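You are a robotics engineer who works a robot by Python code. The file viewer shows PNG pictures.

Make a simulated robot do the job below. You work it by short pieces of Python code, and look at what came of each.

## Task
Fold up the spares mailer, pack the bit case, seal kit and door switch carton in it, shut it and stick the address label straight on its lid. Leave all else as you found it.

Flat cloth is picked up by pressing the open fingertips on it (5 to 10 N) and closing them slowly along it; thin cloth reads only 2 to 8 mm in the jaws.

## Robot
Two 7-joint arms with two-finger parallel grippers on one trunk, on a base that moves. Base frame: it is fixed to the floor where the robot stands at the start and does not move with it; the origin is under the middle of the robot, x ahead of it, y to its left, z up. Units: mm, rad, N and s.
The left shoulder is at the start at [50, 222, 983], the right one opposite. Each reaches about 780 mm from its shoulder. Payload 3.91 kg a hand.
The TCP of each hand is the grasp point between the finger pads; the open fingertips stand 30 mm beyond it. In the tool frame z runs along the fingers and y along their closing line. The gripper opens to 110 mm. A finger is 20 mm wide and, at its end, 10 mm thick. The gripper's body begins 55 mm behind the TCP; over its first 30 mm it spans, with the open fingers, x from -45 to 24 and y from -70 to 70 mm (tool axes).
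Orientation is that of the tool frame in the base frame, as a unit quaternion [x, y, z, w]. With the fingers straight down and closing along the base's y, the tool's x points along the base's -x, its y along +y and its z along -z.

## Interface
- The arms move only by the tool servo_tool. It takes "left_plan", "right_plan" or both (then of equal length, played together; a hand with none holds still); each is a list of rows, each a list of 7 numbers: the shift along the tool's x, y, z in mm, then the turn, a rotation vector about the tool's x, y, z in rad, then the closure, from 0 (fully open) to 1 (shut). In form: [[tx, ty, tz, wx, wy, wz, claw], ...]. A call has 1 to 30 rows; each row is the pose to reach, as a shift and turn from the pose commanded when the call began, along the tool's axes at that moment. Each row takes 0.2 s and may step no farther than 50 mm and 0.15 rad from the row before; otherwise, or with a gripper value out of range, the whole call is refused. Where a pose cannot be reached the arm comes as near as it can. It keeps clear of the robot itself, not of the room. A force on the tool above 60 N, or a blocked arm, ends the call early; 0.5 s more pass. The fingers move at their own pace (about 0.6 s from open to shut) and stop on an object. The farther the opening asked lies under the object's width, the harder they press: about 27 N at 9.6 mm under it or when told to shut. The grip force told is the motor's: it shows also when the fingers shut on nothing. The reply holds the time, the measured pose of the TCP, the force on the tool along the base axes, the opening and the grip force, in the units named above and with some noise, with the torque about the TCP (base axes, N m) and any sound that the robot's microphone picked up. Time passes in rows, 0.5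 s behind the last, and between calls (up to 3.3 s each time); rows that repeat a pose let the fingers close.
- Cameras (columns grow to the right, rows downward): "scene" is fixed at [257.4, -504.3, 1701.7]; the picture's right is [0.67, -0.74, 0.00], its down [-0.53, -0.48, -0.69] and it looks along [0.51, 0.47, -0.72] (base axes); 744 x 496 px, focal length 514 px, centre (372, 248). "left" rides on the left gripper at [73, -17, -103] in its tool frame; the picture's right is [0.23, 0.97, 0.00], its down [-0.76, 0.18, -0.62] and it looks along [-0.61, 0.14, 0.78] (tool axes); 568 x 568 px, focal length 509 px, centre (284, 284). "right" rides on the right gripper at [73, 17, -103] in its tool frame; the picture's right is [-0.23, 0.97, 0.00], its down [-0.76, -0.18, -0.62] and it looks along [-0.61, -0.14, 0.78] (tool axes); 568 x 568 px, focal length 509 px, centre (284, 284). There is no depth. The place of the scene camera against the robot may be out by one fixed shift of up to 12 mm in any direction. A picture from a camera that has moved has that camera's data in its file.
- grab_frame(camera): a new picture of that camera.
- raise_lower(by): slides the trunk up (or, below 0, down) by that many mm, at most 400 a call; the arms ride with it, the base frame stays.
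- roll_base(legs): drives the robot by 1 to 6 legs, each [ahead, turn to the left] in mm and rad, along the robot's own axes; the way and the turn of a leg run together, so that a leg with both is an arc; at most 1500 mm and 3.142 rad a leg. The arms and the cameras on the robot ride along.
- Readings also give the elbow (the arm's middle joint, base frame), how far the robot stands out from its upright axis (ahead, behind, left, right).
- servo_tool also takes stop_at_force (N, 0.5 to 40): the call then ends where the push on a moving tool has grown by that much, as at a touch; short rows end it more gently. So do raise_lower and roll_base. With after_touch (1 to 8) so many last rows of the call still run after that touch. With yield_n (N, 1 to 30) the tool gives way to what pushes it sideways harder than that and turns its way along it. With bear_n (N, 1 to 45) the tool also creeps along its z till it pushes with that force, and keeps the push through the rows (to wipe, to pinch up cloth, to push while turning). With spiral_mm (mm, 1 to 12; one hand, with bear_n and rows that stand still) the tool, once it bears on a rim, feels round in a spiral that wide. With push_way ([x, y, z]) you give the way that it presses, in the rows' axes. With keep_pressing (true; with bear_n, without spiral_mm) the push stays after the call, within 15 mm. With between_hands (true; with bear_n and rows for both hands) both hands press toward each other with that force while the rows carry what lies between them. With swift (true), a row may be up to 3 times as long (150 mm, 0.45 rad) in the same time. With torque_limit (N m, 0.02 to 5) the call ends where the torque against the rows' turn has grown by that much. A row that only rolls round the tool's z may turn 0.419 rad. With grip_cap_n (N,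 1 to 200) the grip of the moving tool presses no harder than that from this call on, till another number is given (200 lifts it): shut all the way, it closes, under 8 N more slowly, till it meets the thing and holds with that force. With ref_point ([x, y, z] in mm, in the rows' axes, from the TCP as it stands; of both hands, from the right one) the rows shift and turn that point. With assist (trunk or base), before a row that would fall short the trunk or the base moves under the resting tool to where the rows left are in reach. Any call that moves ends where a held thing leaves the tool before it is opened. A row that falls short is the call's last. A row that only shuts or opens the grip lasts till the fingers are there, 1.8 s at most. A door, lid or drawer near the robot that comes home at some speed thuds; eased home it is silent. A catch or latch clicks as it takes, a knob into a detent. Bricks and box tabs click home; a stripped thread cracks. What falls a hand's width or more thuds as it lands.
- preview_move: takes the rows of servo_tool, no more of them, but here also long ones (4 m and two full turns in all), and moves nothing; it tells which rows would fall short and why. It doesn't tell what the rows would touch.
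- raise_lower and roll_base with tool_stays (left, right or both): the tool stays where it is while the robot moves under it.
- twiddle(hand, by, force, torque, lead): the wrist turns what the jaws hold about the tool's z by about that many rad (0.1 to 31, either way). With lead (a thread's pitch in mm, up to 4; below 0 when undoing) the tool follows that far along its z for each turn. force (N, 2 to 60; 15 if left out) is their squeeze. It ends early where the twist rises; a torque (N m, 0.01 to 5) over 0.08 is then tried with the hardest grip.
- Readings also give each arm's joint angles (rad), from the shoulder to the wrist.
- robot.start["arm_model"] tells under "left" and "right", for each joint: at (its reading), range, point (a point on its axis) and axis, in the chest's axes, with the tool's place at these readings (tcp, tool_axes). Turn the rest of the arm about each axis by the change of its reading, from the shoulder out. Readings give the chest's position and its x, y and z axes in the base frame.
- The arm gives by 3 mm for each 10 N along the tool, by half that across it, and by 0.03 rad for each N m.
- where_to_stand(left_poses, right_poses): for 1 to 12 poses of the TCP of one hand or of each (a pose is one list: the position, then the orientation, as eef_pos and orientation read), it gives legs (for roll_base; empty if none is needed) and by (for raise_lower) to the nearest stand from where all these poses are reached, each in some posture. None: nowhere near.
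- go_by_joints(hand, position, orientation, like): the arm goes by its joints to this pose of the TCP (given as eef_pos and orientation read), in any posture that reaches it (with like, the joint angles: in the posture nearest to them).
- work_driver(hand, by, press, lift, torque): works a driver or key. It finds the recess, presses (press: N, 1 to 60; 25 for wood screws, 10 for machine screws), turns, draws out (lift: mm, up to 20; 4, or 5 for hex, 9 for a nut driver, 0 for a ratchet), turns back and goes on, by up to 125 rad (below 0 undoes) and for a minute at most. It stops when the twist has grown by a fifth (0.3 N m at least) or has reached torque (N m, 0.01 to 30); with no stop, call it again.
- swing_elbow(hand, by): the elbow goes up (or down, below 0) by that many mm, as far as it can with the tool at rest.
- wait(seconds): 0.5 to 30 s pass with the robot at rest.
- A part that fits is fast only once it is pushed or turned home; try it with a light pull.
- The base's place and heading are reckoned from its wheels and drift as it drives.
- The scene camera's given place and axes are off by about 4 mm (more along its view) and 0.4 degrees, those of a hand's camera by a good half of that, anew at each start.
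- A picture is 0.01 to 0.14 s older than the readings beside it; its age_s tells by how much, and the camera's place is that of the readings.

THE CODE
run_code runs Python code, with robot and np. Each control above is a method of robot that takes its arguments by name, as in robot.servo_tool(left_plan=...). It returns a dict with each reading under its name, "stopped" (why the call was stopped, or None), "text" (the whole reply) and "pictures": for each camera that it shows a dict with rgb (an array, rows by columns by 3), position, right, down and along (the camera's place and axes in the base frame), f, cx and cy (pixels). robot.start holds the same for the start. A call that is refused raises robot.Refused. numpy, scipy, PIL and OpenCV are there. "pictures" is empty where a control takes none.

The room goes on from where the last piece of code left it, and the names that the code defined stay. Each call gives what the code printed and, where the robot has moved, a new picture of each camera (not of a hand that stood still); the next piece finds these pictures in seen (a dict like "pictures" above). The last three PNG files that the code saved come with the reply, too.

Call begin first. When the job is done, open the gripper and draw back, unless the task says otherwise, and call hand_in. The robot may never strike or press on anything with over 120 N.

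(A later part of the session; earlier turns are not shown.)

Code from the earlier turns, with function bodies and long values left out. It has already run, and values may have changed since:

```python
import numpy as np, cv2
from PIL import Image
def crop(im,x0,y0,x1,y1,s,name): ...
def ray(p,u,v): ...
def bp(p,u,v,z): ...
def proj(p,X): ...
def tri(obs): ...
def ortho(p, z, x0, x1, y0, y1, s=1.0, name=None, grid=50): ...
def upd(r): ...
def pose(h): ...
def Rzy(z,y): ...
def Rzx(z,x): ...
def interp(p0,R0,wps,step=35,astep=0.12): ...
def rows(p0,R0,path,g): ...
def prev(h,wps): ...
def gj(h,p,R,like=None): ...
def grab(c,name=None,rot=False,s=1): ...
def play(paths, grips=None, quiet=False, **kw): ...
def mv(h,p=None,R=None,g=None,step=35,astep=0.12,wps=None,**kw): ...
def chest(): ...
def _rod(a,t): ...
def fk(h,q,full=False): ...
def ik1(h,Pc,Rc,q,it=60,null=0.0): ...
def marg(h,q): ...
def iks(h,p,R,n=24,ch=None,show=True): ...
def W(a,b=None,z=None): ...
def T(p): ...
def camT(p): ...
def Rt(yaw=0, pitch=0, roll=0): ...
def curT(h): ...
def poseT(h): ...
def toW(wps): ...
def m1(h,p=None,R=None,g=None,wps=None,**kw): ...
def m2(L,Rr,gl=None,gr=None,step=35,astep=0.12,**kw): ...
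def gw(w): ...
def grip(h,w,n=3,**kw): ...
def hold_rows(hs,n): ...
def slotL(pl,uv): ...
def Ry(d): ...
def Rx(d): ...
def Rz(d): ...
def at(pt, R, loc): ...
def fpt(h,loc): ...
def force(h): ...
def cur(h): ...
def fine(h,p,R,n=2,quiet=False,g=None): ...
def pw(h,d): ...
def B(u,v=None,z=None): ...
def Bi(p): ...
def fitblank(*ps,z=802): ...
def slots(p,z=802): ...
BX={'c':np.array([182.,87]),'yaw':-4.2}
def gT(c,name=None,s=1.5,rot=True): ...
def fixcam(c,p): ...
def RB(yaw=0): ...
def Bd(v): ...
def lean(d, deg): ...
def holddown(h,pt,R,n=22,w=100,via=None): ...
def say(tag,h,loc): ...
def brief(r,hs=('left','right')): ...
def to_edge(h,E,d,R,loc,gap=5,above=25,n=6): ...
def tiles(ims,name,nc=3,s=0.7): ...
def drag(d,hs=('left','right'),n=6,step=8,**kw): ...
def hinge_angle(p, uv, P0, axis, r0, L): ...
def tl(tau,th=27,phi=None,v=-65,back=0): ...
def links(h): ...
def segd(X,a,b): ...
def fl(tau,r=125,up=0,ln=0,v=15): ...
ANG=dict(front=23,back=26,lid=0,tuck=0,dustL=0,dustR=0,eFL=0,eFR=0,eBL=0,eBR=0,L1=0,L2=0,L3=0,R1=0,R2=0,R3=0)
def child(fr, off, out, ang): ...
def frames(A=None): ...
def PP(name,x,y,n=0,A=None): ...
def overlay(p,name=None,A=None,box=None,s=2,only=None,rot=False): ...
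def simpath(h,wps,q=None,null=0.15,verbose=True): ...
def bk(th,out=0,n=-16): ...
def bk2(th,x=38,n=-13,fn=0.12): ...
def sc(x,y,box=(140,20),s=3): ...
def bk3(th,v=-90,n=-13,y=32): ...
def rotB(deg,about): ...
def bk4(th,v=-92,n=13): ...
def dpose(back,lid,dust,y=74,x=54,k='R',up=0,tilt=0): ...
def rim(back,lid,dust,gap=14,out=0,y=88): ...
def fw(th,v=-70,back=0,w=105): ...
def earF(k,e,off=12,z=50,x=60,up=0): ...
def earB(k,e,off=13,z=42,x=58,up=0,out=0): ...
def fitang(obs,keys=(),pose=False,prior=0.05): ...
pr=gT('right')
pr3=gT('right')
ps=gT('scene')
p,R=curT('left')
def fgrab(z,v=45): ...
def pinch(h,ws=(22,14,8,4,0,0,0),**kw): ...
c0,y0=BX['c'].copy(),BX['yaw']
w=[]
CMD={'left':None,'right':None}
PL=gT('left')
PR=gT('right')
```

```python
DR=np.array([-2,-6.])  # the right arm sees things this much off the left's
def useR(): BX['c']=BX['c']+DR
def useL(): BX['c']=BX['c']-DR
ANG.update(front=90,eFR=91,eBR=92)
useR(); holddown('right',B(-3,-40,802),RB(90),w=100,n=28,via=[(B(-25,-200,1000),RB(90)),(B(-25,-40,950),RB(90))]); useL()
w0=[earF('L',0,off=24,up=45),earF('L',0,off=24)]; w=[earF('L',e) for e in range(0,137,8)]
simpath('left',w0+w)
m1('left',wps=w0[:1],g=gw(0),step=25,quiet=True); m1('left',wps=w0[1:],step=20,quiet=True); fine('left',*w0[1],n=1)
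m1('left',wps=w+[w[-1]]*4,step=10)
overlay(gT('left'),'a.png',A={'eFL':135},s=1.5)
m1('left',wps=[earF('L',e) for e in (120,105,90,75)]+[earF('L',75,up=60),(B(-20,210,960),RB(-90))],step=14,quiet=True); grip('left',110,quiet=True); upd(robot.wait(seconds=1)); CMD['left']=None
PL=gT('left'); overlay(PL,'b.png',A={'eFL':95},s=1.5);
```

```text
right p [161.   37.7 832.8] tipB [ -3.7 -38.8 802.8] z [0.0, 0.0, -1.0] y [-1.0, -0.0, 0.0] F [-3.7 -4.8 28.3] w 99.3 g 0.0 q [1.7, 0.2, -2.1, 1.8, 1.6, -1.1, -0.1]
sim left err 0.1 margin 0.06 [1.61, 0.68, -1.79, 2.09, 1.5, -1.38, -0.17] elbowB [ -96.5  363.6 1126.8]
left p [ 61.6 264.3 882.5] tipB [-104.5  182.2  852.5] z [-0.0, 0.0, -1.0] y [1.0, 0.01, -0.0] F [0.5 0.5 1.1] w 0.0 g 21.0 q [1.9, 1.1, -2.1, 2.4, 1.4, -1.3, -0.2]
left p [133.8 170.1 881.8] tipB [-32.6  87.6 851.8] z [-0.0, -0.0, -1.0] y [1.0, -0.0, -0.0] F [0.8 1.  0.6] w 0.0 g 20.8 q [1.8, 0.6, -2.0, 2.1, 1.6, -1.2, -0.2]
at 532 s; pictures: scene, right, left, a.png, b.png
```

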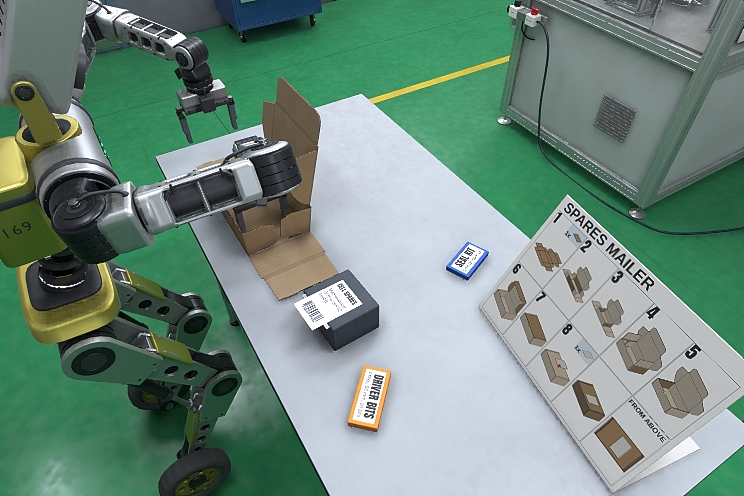

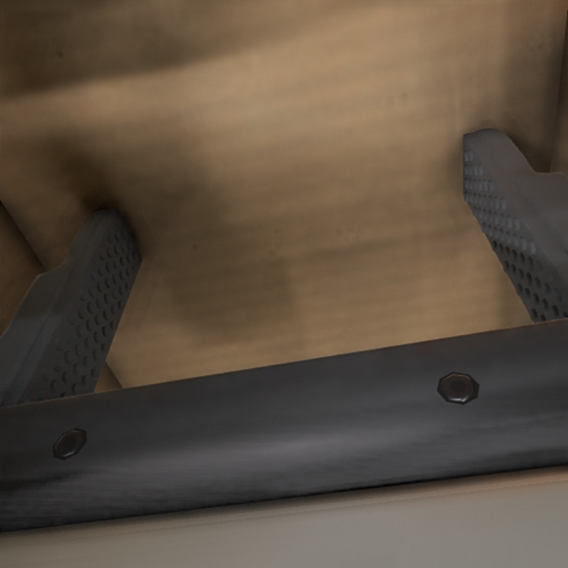

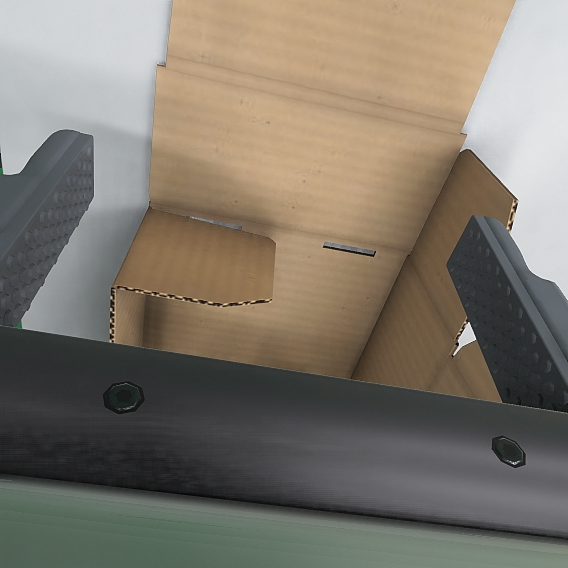

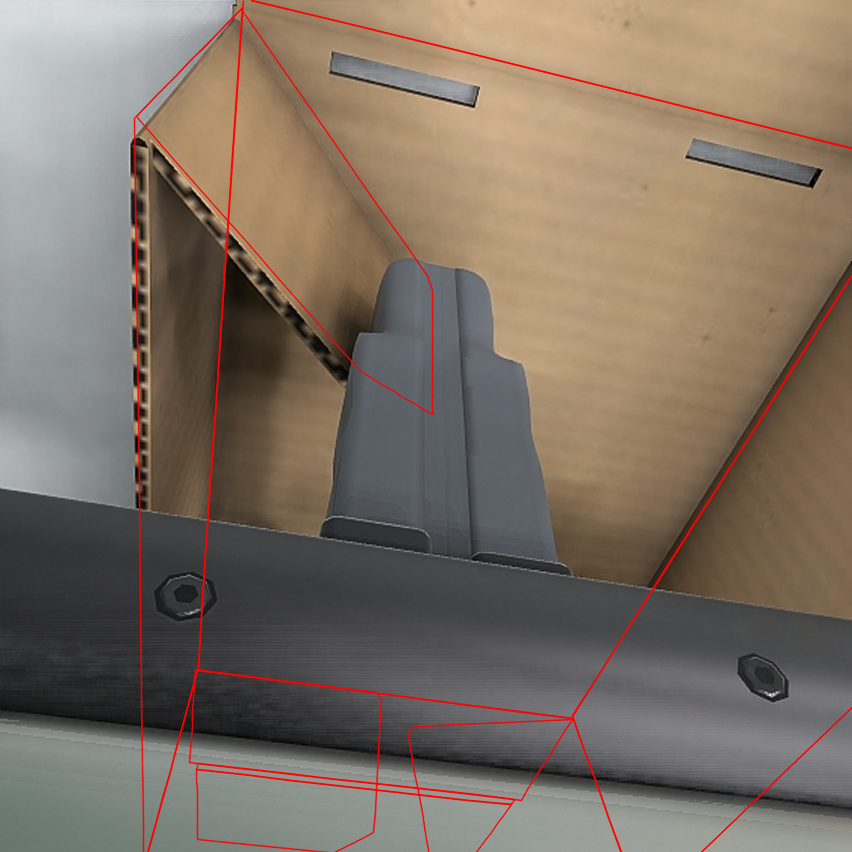

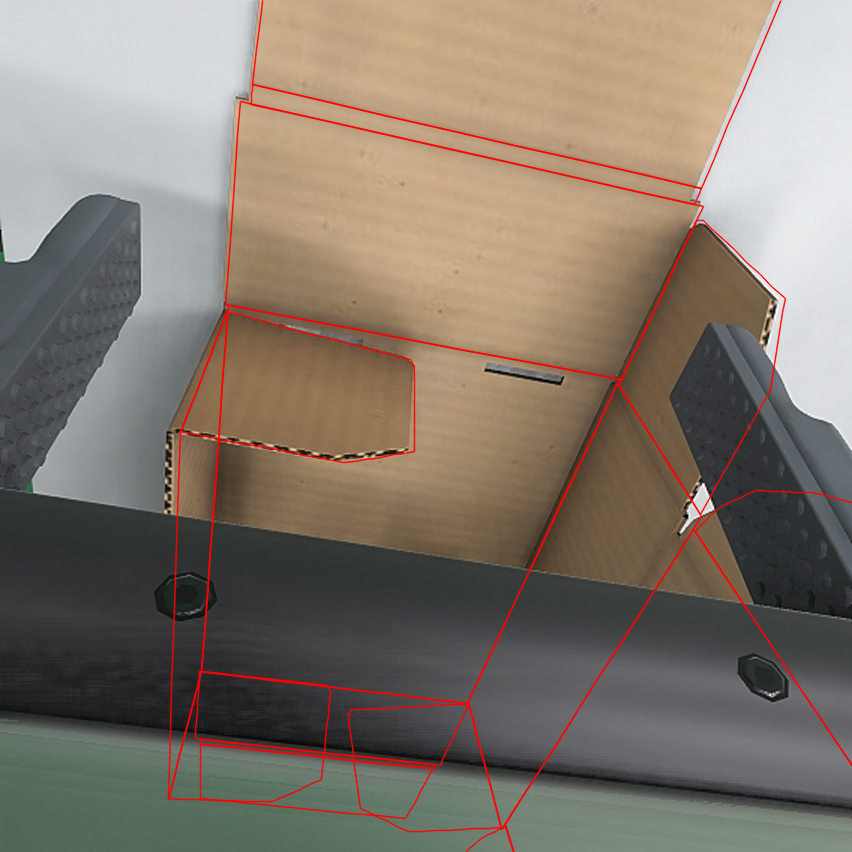

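```python
ANG.update(eFL=95,front=88,back=80); BX['c']=BX['c']+[-1,0]
def earB(k,e,off=13,z=40,x=60,up=0,out=0):
    s=1 if k=='L' else -1; lam=np.interp(e,[60,118],[60,0])
    return at(PP('eB'+k,x,z+(6*(1-lam/60)),-off,{'eB'+k:e})+[0,0,up]+Bd([0,s*out,0]),lean(Bd([0,-s,0]),lam)*RB(0),[0,0,30])
w0=[(B(0,250,960),lean(Bd([0,-1,0]),30)*RB(-40)),earB('L',0,off=26,out=55,up=40),earB('L',0,off=26,out=45),earB('L',0,off=24)]
w=[earB('L',e) for e in range(0,138,9)]
simpath('left',w0);simpath('left',w0+w)
m1('left',wps=w0,g=gw(0),step=22); print(links('left'))
overlay(gT('left'),'a.png',s=1.5); overlay(gT('right'),'b.png',s=1);
```

```text
sim left err 0.0 margin 0.39 [0.91, 0.85, -1.04, 1.11, 2.27, -1.33, -0.07] elbowB [-169.8  403.5 1005.9]
sim left err 0.0 margin 0.39 [1.45, 0.62, -1.59, 1.81, 1.46, -1.51, 1.18] elbowB [ -88.8  348.4 1096.8]
left p [276.6 293.1 852.3] tipB [111.6 184.3 837.3] z [-0.0, -0.87, -0.5] y [-0.01, 0.5, -0.87] F [0.1 1.  0.5] w 0.0 g 20.2 q [1.1, 0.9, -1.4, 1.1, 2.5, -1.2, -0.2]
[array([-339.9,  190.6, 1121.9]), array([-158.7,  412.1, 1037.6]), array([112.7, 374.9, 946.7]), array([112.4, 210.3, 851.7])]
at 537 s; pictures: scene, left, a.png, b.png
```

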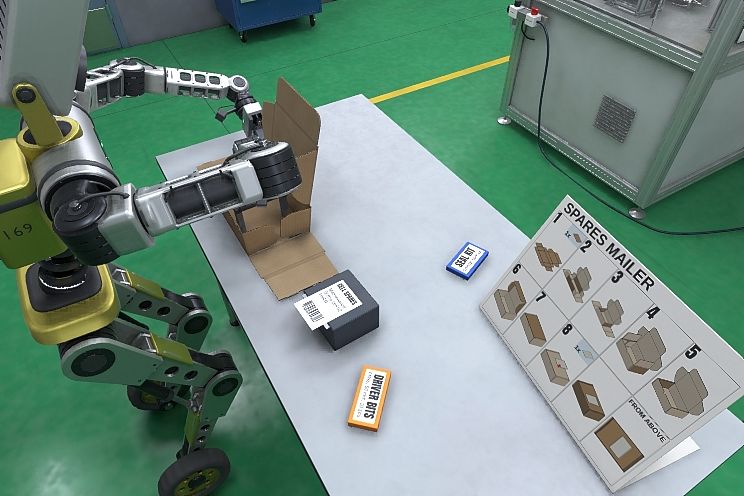

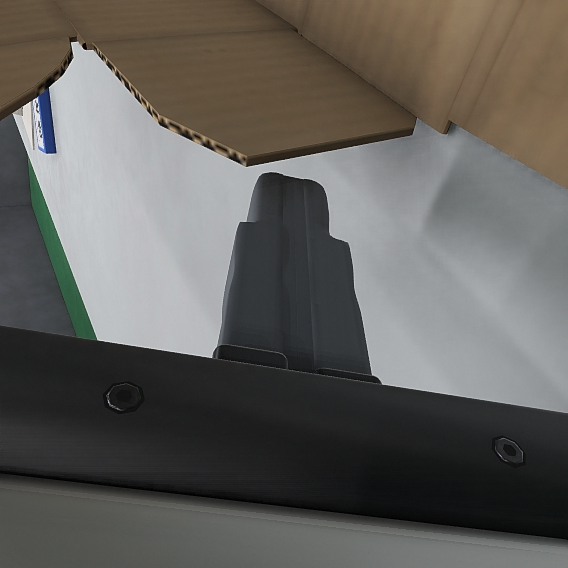

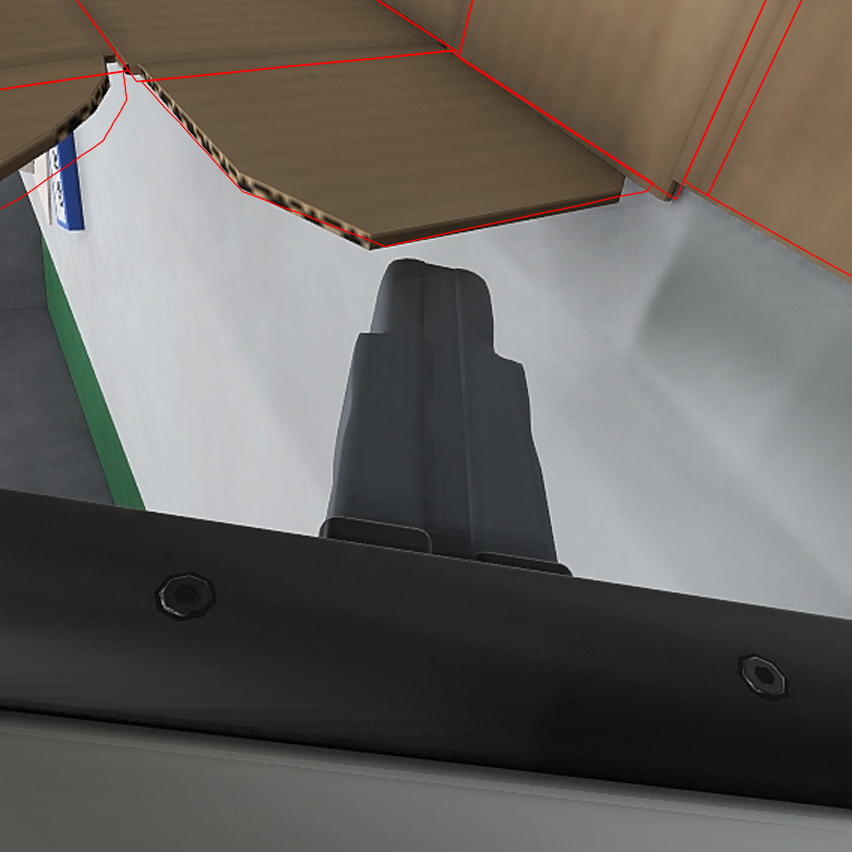

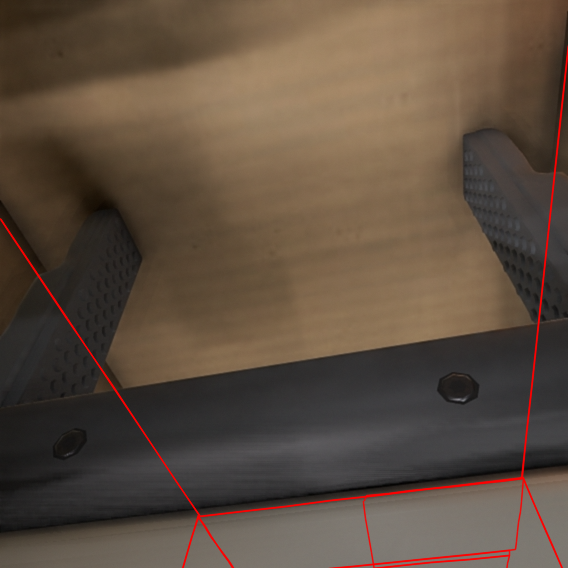

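```python
def earB(k,e,off=13,z=33,x=60,up=0,out=0):
    s=1 if k=='L' else -1; lam=np.interp(e,[68,122],[60,0])
    return at(PP('eB'+k,x,z+(10*(1-lam/60)),-off,{'eB'+k:e,'back':np.interp(e,[0,20,90],[80,86,82])})+[0,0,up]+Bd([0,s*out,0]),lean(Bd([0,-s,0]),lam)*RB(0),[0,0,30])
w=[earB('L',e) for e in range(0,64,9)]
m1('left',wps=w,step=10,astep=0.08); im1=overlay(gT('scene'),box=(180,50,380,270),s=3,only=['floor'])
w=[earB('L',e) for e in range(68,139,7)]
m1('left',wps=w+[w[-1]]*4,step=10,astep=0.08); im2=overlay(gT('scene'),box=(180,50,380,270),s=3,only=['floor'])
Image.fromarray(np.hstack([im1,im2])).save('c.png')
overlay(gT('left'),'a.png',A={'eBL':135},s=1.5)
q=earB('L',122)[0]
m1('left',wps=[(q,RB(0)),(q+Bd([-8,28,0]),RB(0)),(q+Bd([-12,50,5]),RB(0)),(B(-10,190,960),RB(-45)),(B(-20,215,960),RB(-90))],step=14,quiet=True); grip('left',110,quiet=True)
upd(robot.wait(seconds=1)); CMD['left']=None
PL=gT('left'); overlay(PL,'b.png',A={'eBL':95},s=1.5);
```

```text
left p [202.5 272.5 855.2] tipB [ 37.5 164.  840.1] z [0.0, -0.86, -0.5] y [-0.01, 0.5, -0.86] F [ 0.7 -0.1 -1.1] w 0.0 g 20.8 q [1.0, 1.1, -1.4, 1.6, 2.5, -1.0, -0.1]
left p [202.8 172.7 880.6] tipB [ 37.5  90.1 850.6] z [0.0, 0.0, -1.0] y [-0.01, 1.0, 0.0] F [-0.7  1.8  1.5] w 0.0 g 20.3 q [1.5, 0.6, -1.7, 1.8, 1.5, -1.4, 1.2]
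at 551 s; pictures: scene, left, c.png, a.png, b.png
```

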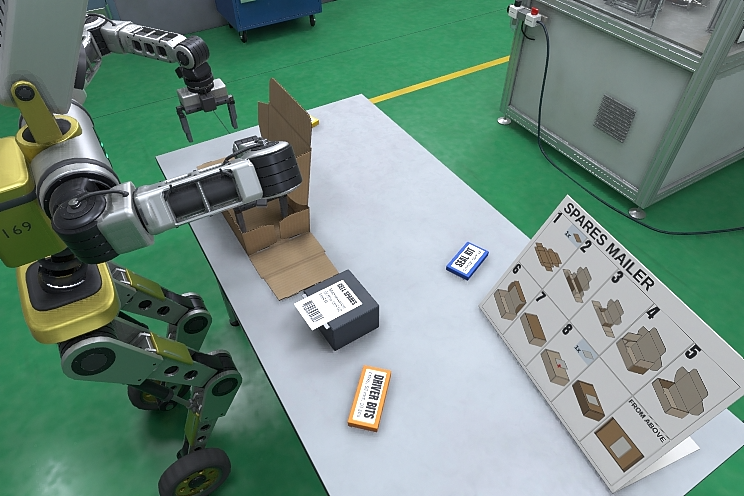

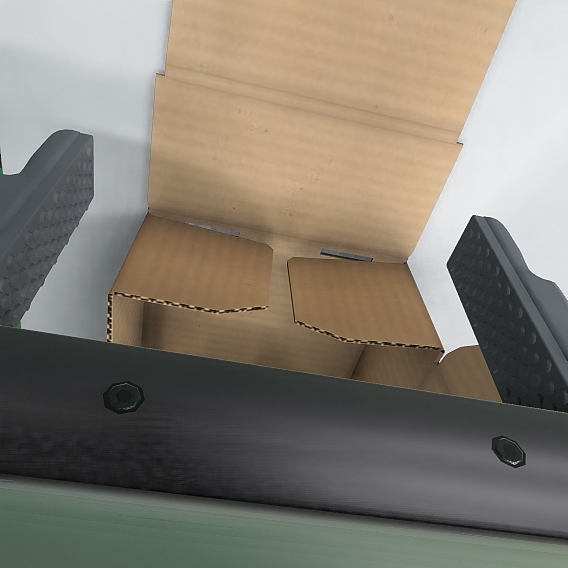

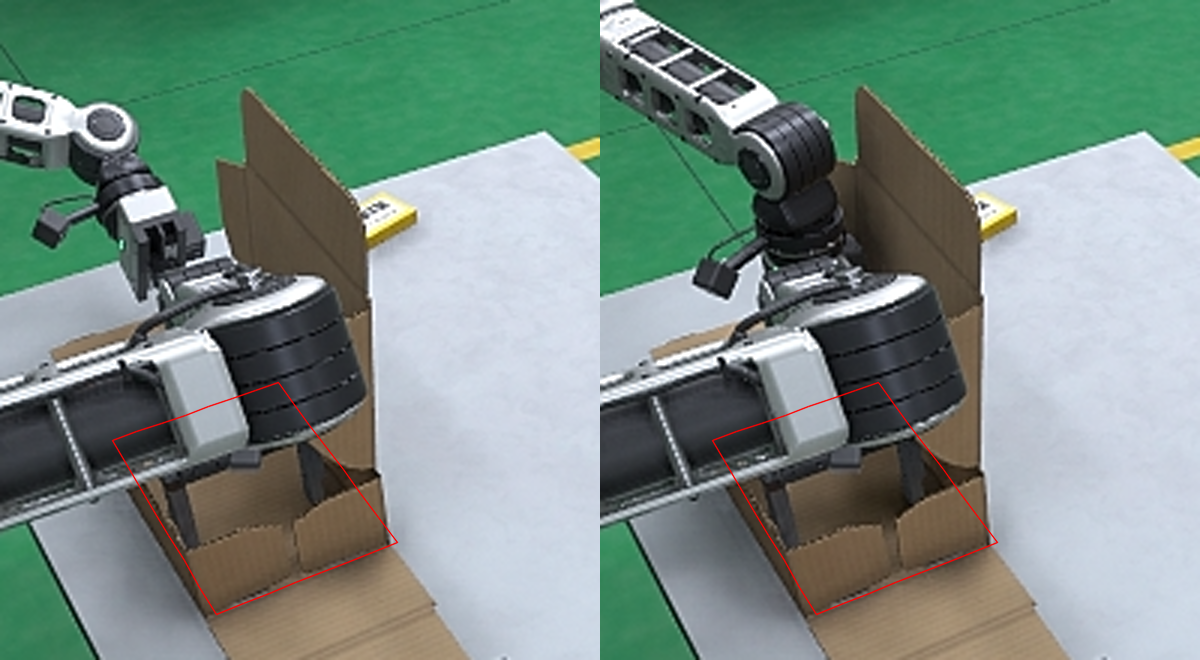

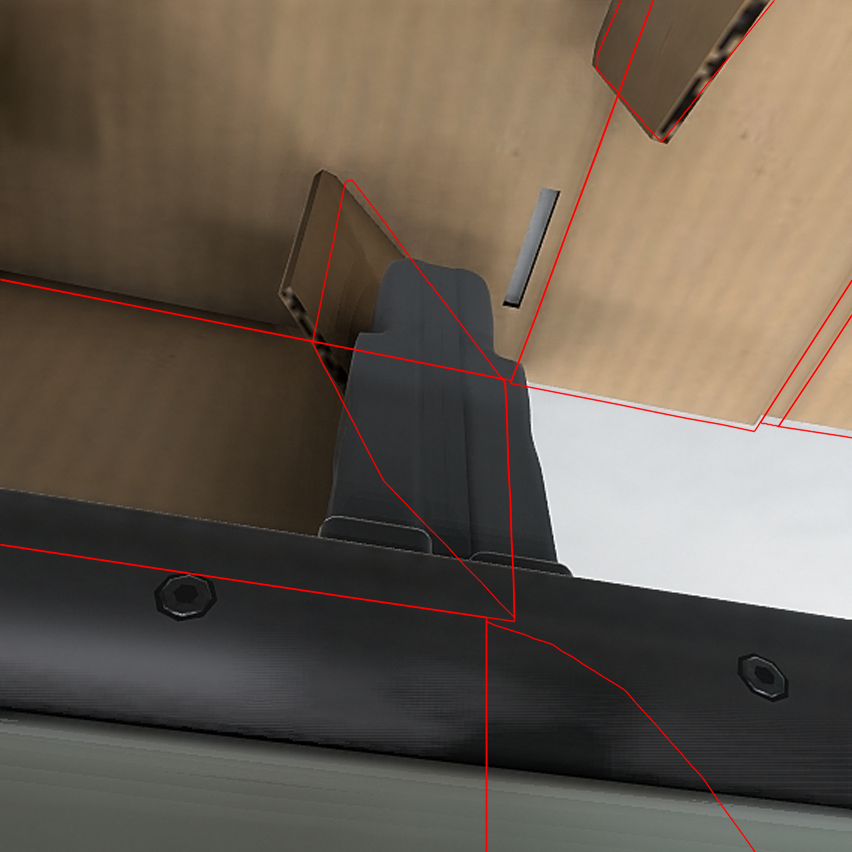

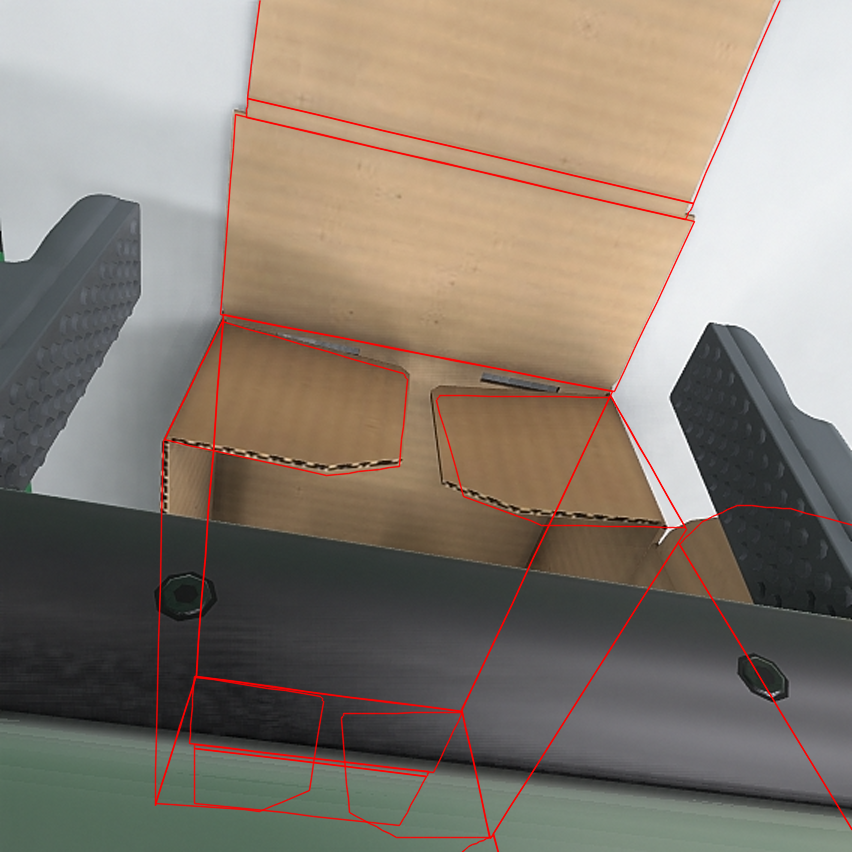

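```python
ANG.update(eBL=93,eFL=94,back=85,lid=-2)
dL=Bd([0,-1,0]); WL=40; OL=[0,WL/2,30]; RL=lean(dL,4)*RB(0)
m1('left',wps=[(B(0,260,930),RB(-40))],g=gw(WL),quiet=True)
to_edge('left',B(0,284,0),dL,RL,OL,gap=6,n=2.5)
overlay(gT('left'),'a.png',s=1.5);
```

```text
table B [ -0.5 288.7 802.2] F [ 0.3 -0.4  0.9] w 39.5 g 0.1 STOP
edge B [ -0.1 281.8 800.7] F [-0.1  0.5 -0.2] w 40.1 g 0.2
at 561 s; pictures: scene, left, a.png
```

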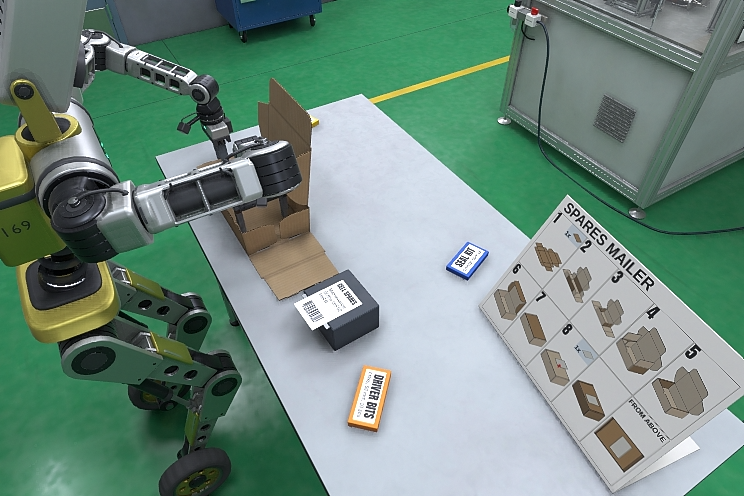

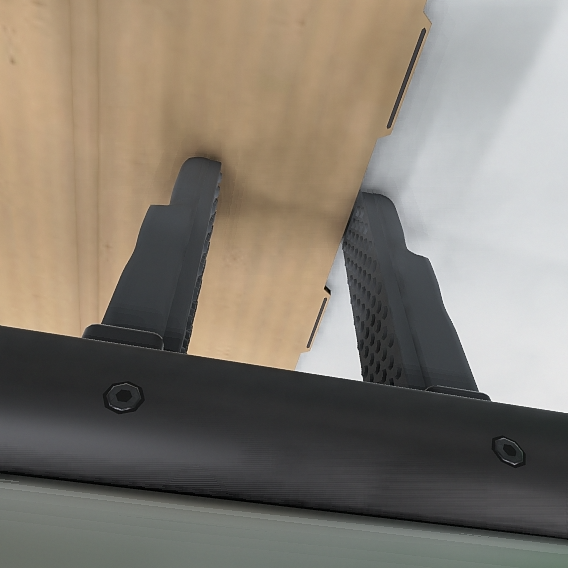

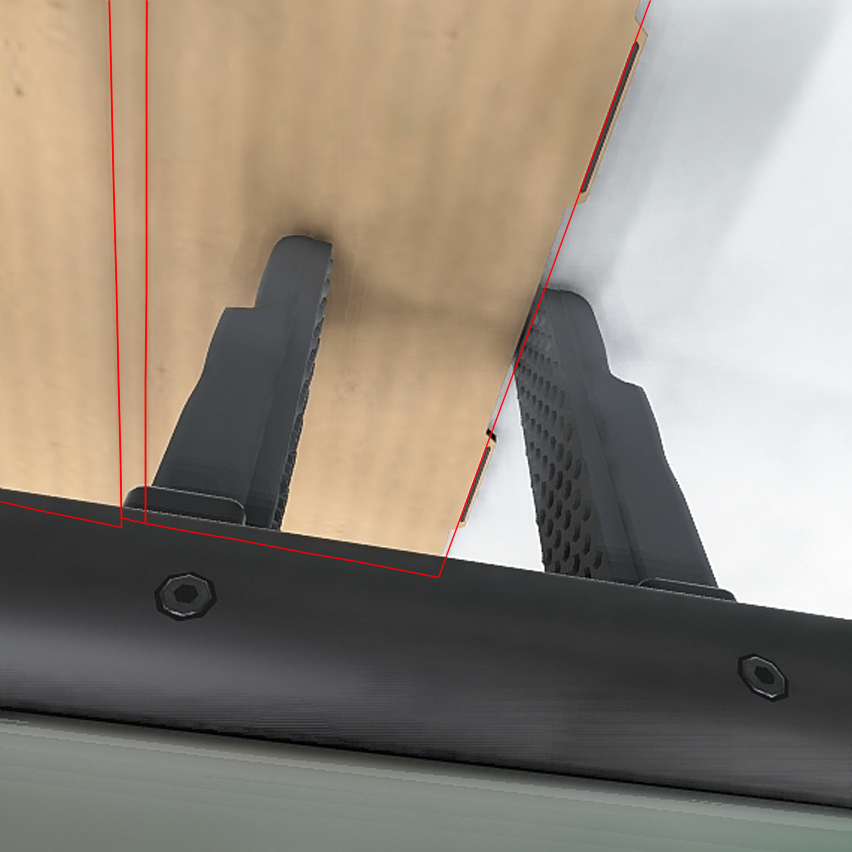

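```python
WL=70; OL=[0,WL/2,30]
m1('left',wps=[at(B(0,290,808),RL,OL)],quiet=True,step=8) if 0 else None
p,R=curT('left'); m1('left',p+[0,4,8],quiet=True); m1('left',wps=[at(B(0,287,812),RL,OL)],g=gw(WL),quiet=True)
to_edge('left',B(0,281,0),dL,RL,OL,gap=5,above=12,n=4)
p,R=curT('left')
path=[(p+dL*(z*z/330)+[0,0,z],R) for z in np.linspace(1,30,16)]
play({'left':toW(path)},bear_n=4,push_way=pw('left',dL),quiet=True); say('lift','left',OL)
overlay(gT('left'),'a.png',s=1.5);
```

```text
table B [ -0.1 286.7 801.2] F [-0.   1.   1.1] w 69.3 g 0.0 STOP
edge B [ -0.1 281.3 800.8] F [-0.1  4.   1.9] w 70.2 g 2.7 
lift B [  0.3 276.9 830.3] F [-0.6 -0.9  0.2] w 69.8 g 0.0
at 571 s; pictures: scene, left, a.png
```

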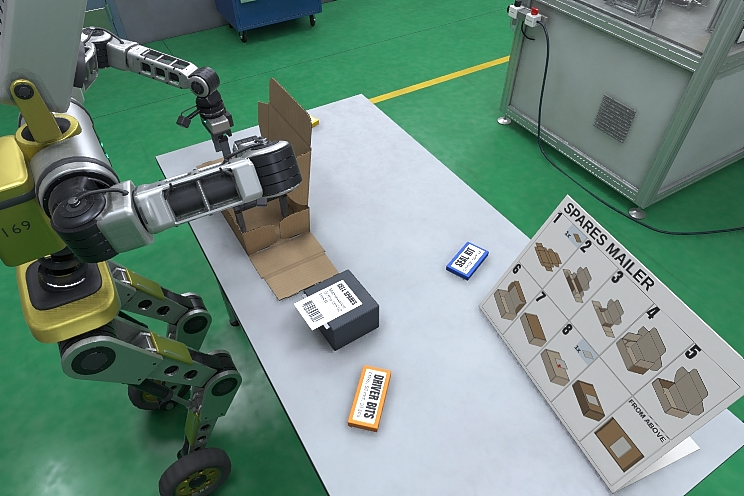

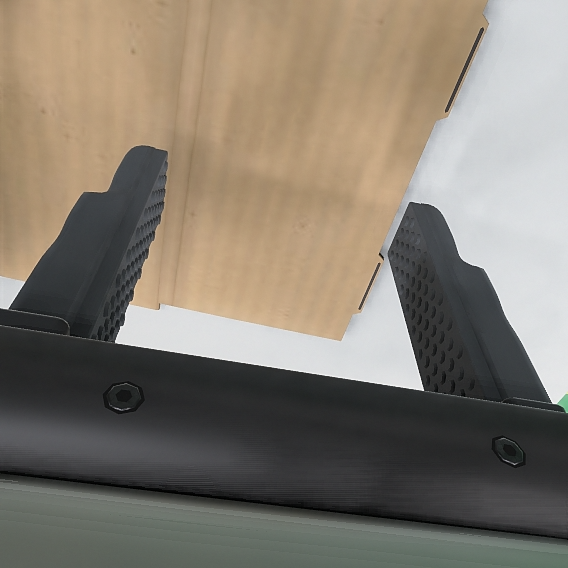

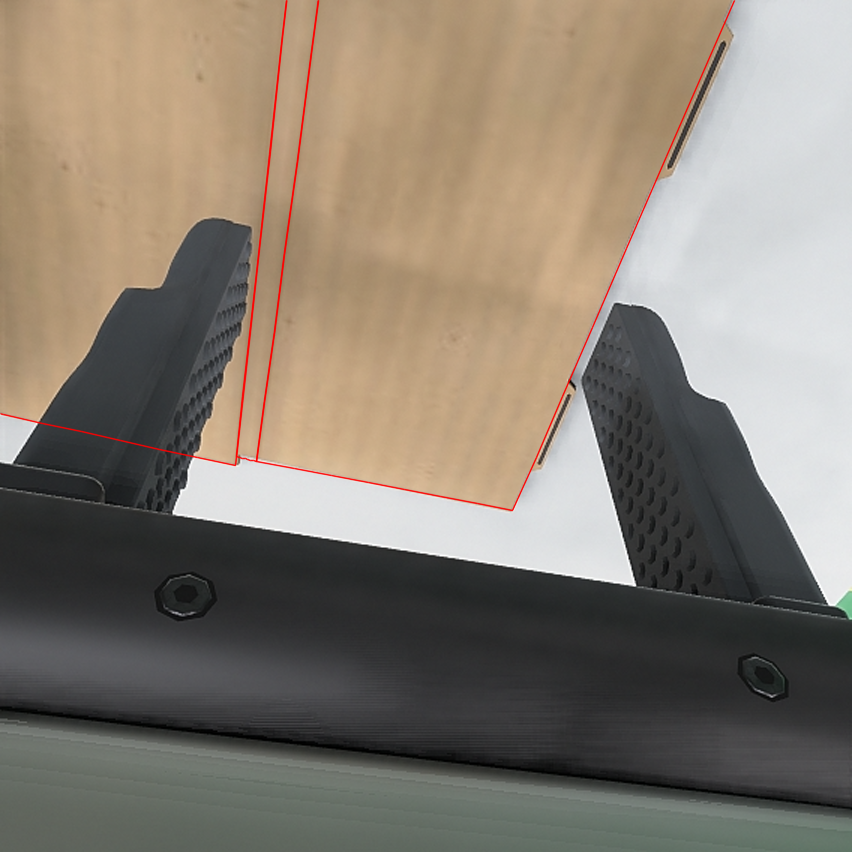

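```python
RL=lean(dL,3)*RB(0)
m1('left',wps=[at(B(0,288,825),RL,OL)],quiet=True)
to_edge('left',B(0,282,0),dL,RL,OL,gap=5,above=12,n=9)
p,R=curT('left')
path=[(p+dL*(z*z/170)+[0,0,z],R) for z in (3,7,12,17,22,27,32,36)]
play({'left':toW(path)},bear_n=9,push_way=pw('left',dL),quiet=True); say('lift','left',OL)
overlay(gT('left'),'a.png',s=1.5);
```

```text
table B [ -0.8 287.  801. ] F [-0.8  0.4  0.7] w 69.7 g 0.1 STOP
edge B [ -1.  280.8 801.3] F [0.8 8.9 0.1] w 71.3 g 4.2 
lift B [ -0.1 275.1 836.3] F [0.1 6.8 1.4] w 70.7 g 3.1
at 579 s; pictures: scene, left, a.png
```

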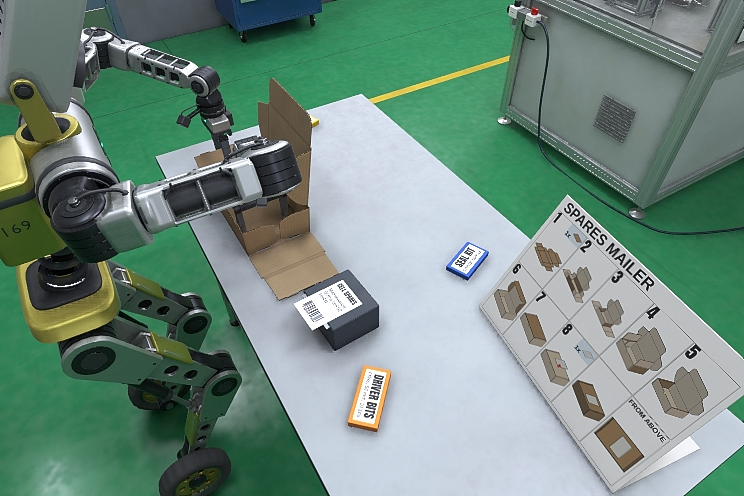

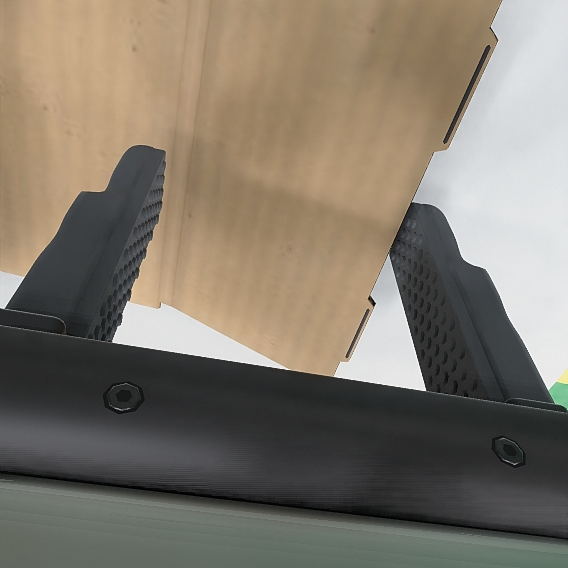

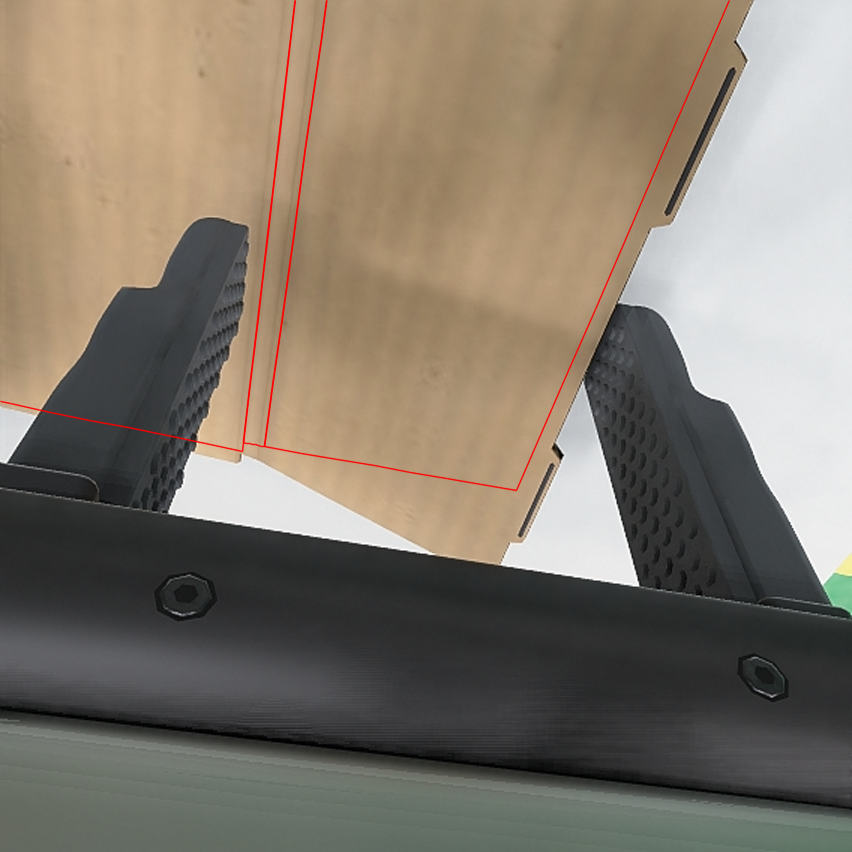

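```python
def sedge(k,c1,be,phi,depth=18,u=0,w=None):
    s=1 if k=='L' else -1; w=w or WL
    E=PP(k+'3',75,u,-1.5,{k+'1':c1,k+'2':be/2,k+'3':be/2})
    return at(E,lean(Bd([0,-s,0]),phi)*RB(0),[0,s*w/2,30-depth])
w=[sedge('L',2,30,3,6),sedge('L',2,37,6,12),sedge('L',3,42,14,17),sedge('L',6,42,25)]+[sedge('L',c,40,np.clip(85-c-40,0,28)) for c in range(10,46,5)]
def stip(k,c1,be,x=57,u=0,w=None):
    s=1 if k=='L' else -1; w=w or WL
    return at(PP(k+'3',x,u,-1.5,{k+'1':c1,k+'2':be/2,k+'3':be/2}),RB(0),[0,s*w/2,30])
w+= [stip('L',c,38) for c in range(52,68,5)]
simpath('left',w)
m1('left',wps=w[:4],step=5,astep=0.06); im1=gT('left')['rgb']
m1('left',wps=w[4:]+[w[-1]]*3,step=9,astep=0.08)
overlay(gT('left'),'a.png',A={'L1':67,'L2':19,'L3':19},s=1.5); overlay(gT('scene'),'b.png',A={'L1':67,'L2':19,'L3':19},box=(160,50,380,300),s=4,only=['L1','L2','L3','floor']);
```

```text
sim left err 0.0 margin 0.47 [1.81, 0.71, -1.76, 1.99, 1.72, -1.47, 1.25] elbowB [-109.7  373.  1179.6]
left p [165.3 311.9 895.3] tipB [  0.4 216.4 868.3] z [0.0, -0.43, -0.9] y [0.0, 0.9, -0.43] F [-0.7  1.  -1. ] w 70.0 g 0.7 q [1.4, 1.3, -1.6, 1.9, 1.8, -1.2, 0.6]
left p [164.3 189.  967.1] tipB [ -1.  106.3 937.1] z [-0.0, -0.01, -1.0] y [-0.0, 1.0, -0.01] F [0.4 0.3 0.5] w 69.9 g 0.6 q [1.7, 0.7, -1.6, 2.0, 1.7, -1.6, 1.3]
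at 587 s; pictures: scene, left, a.png, b.png
```

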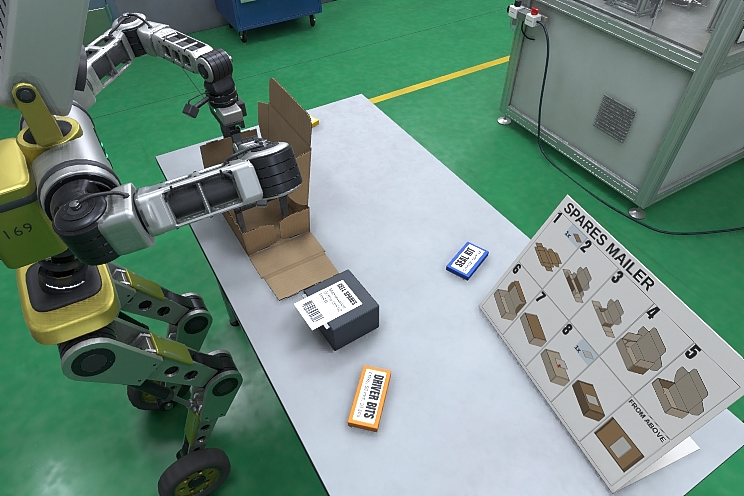

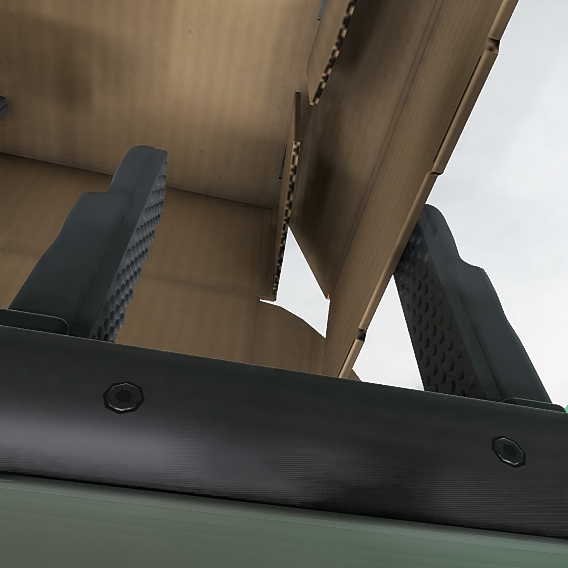

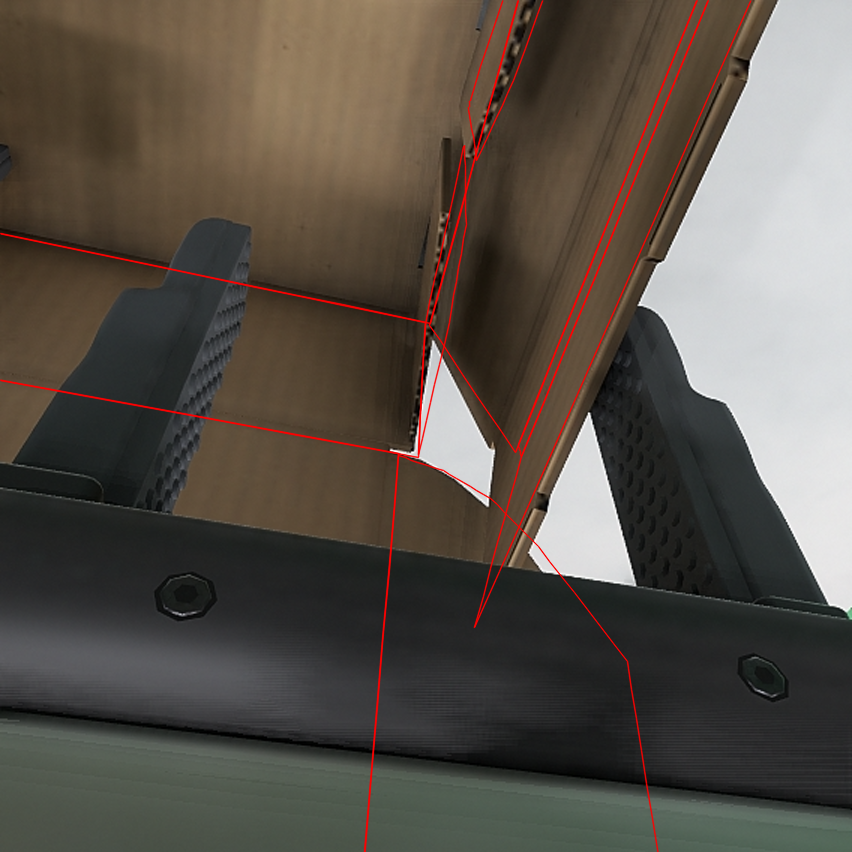

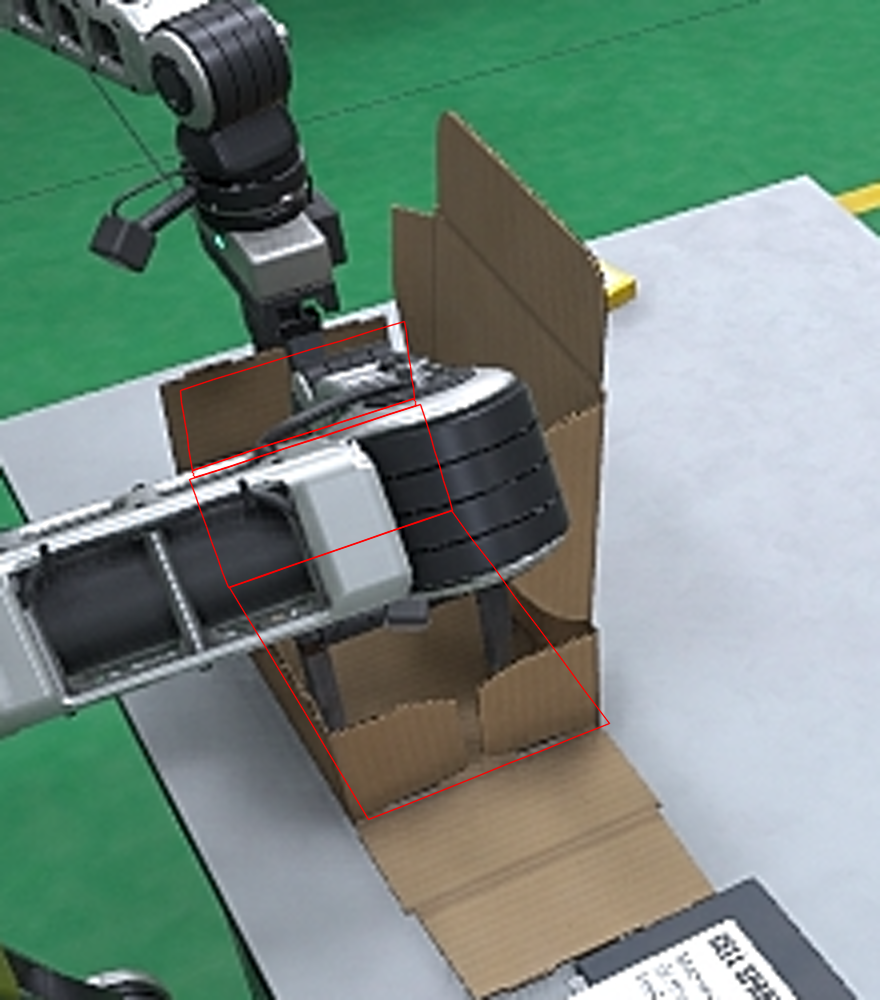

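```python
w=[stip('L',c,30) for c in (60,50)]+[sedge('L',c,26,np.clip(85-c-26,0,25)) for c in (42,34)]
m1('left',wps=w,step=12,quiet=True)
p,R=curT('left'); m1('left',wps=[(p+[0,10,60],R),(B(-15,275,1000),RB(-90))],step=20,quiet=True); grip('left',110,quiet=True)
useR(); p,R=curT('right'); m1('right',p+[0,0,14],quiet=True); holddown('right',B(-3,-62,802),lean(Bd([0,1,0]),8)*RB(90),w=100,n=28); useL()
upd(robot.wait(seconds=0.6)); CMD['left']=None
ANG.update(L1=45,L2=6,L3=6); PL=gT('left'); overlay(PL,'a.png',s=1.5);overlay(gT('scene'),'b.png',box=(160,50,380,300),s=4);
```

```text
right p [162.9  10.6 834.6] tipB [ -0.9 -62.  804.8] z [-0.0, 0.13, -0.99] y [-1.0, -0.0, 0.0] F [-3.8 -4.5 26.9] w 99.3 g 0.1 q [1.7, 0.4, -2.0, 1.9, 1.6, -1.0, -0.1]
at 601 s; pictures: scene, right, left, a.png, b.png
```

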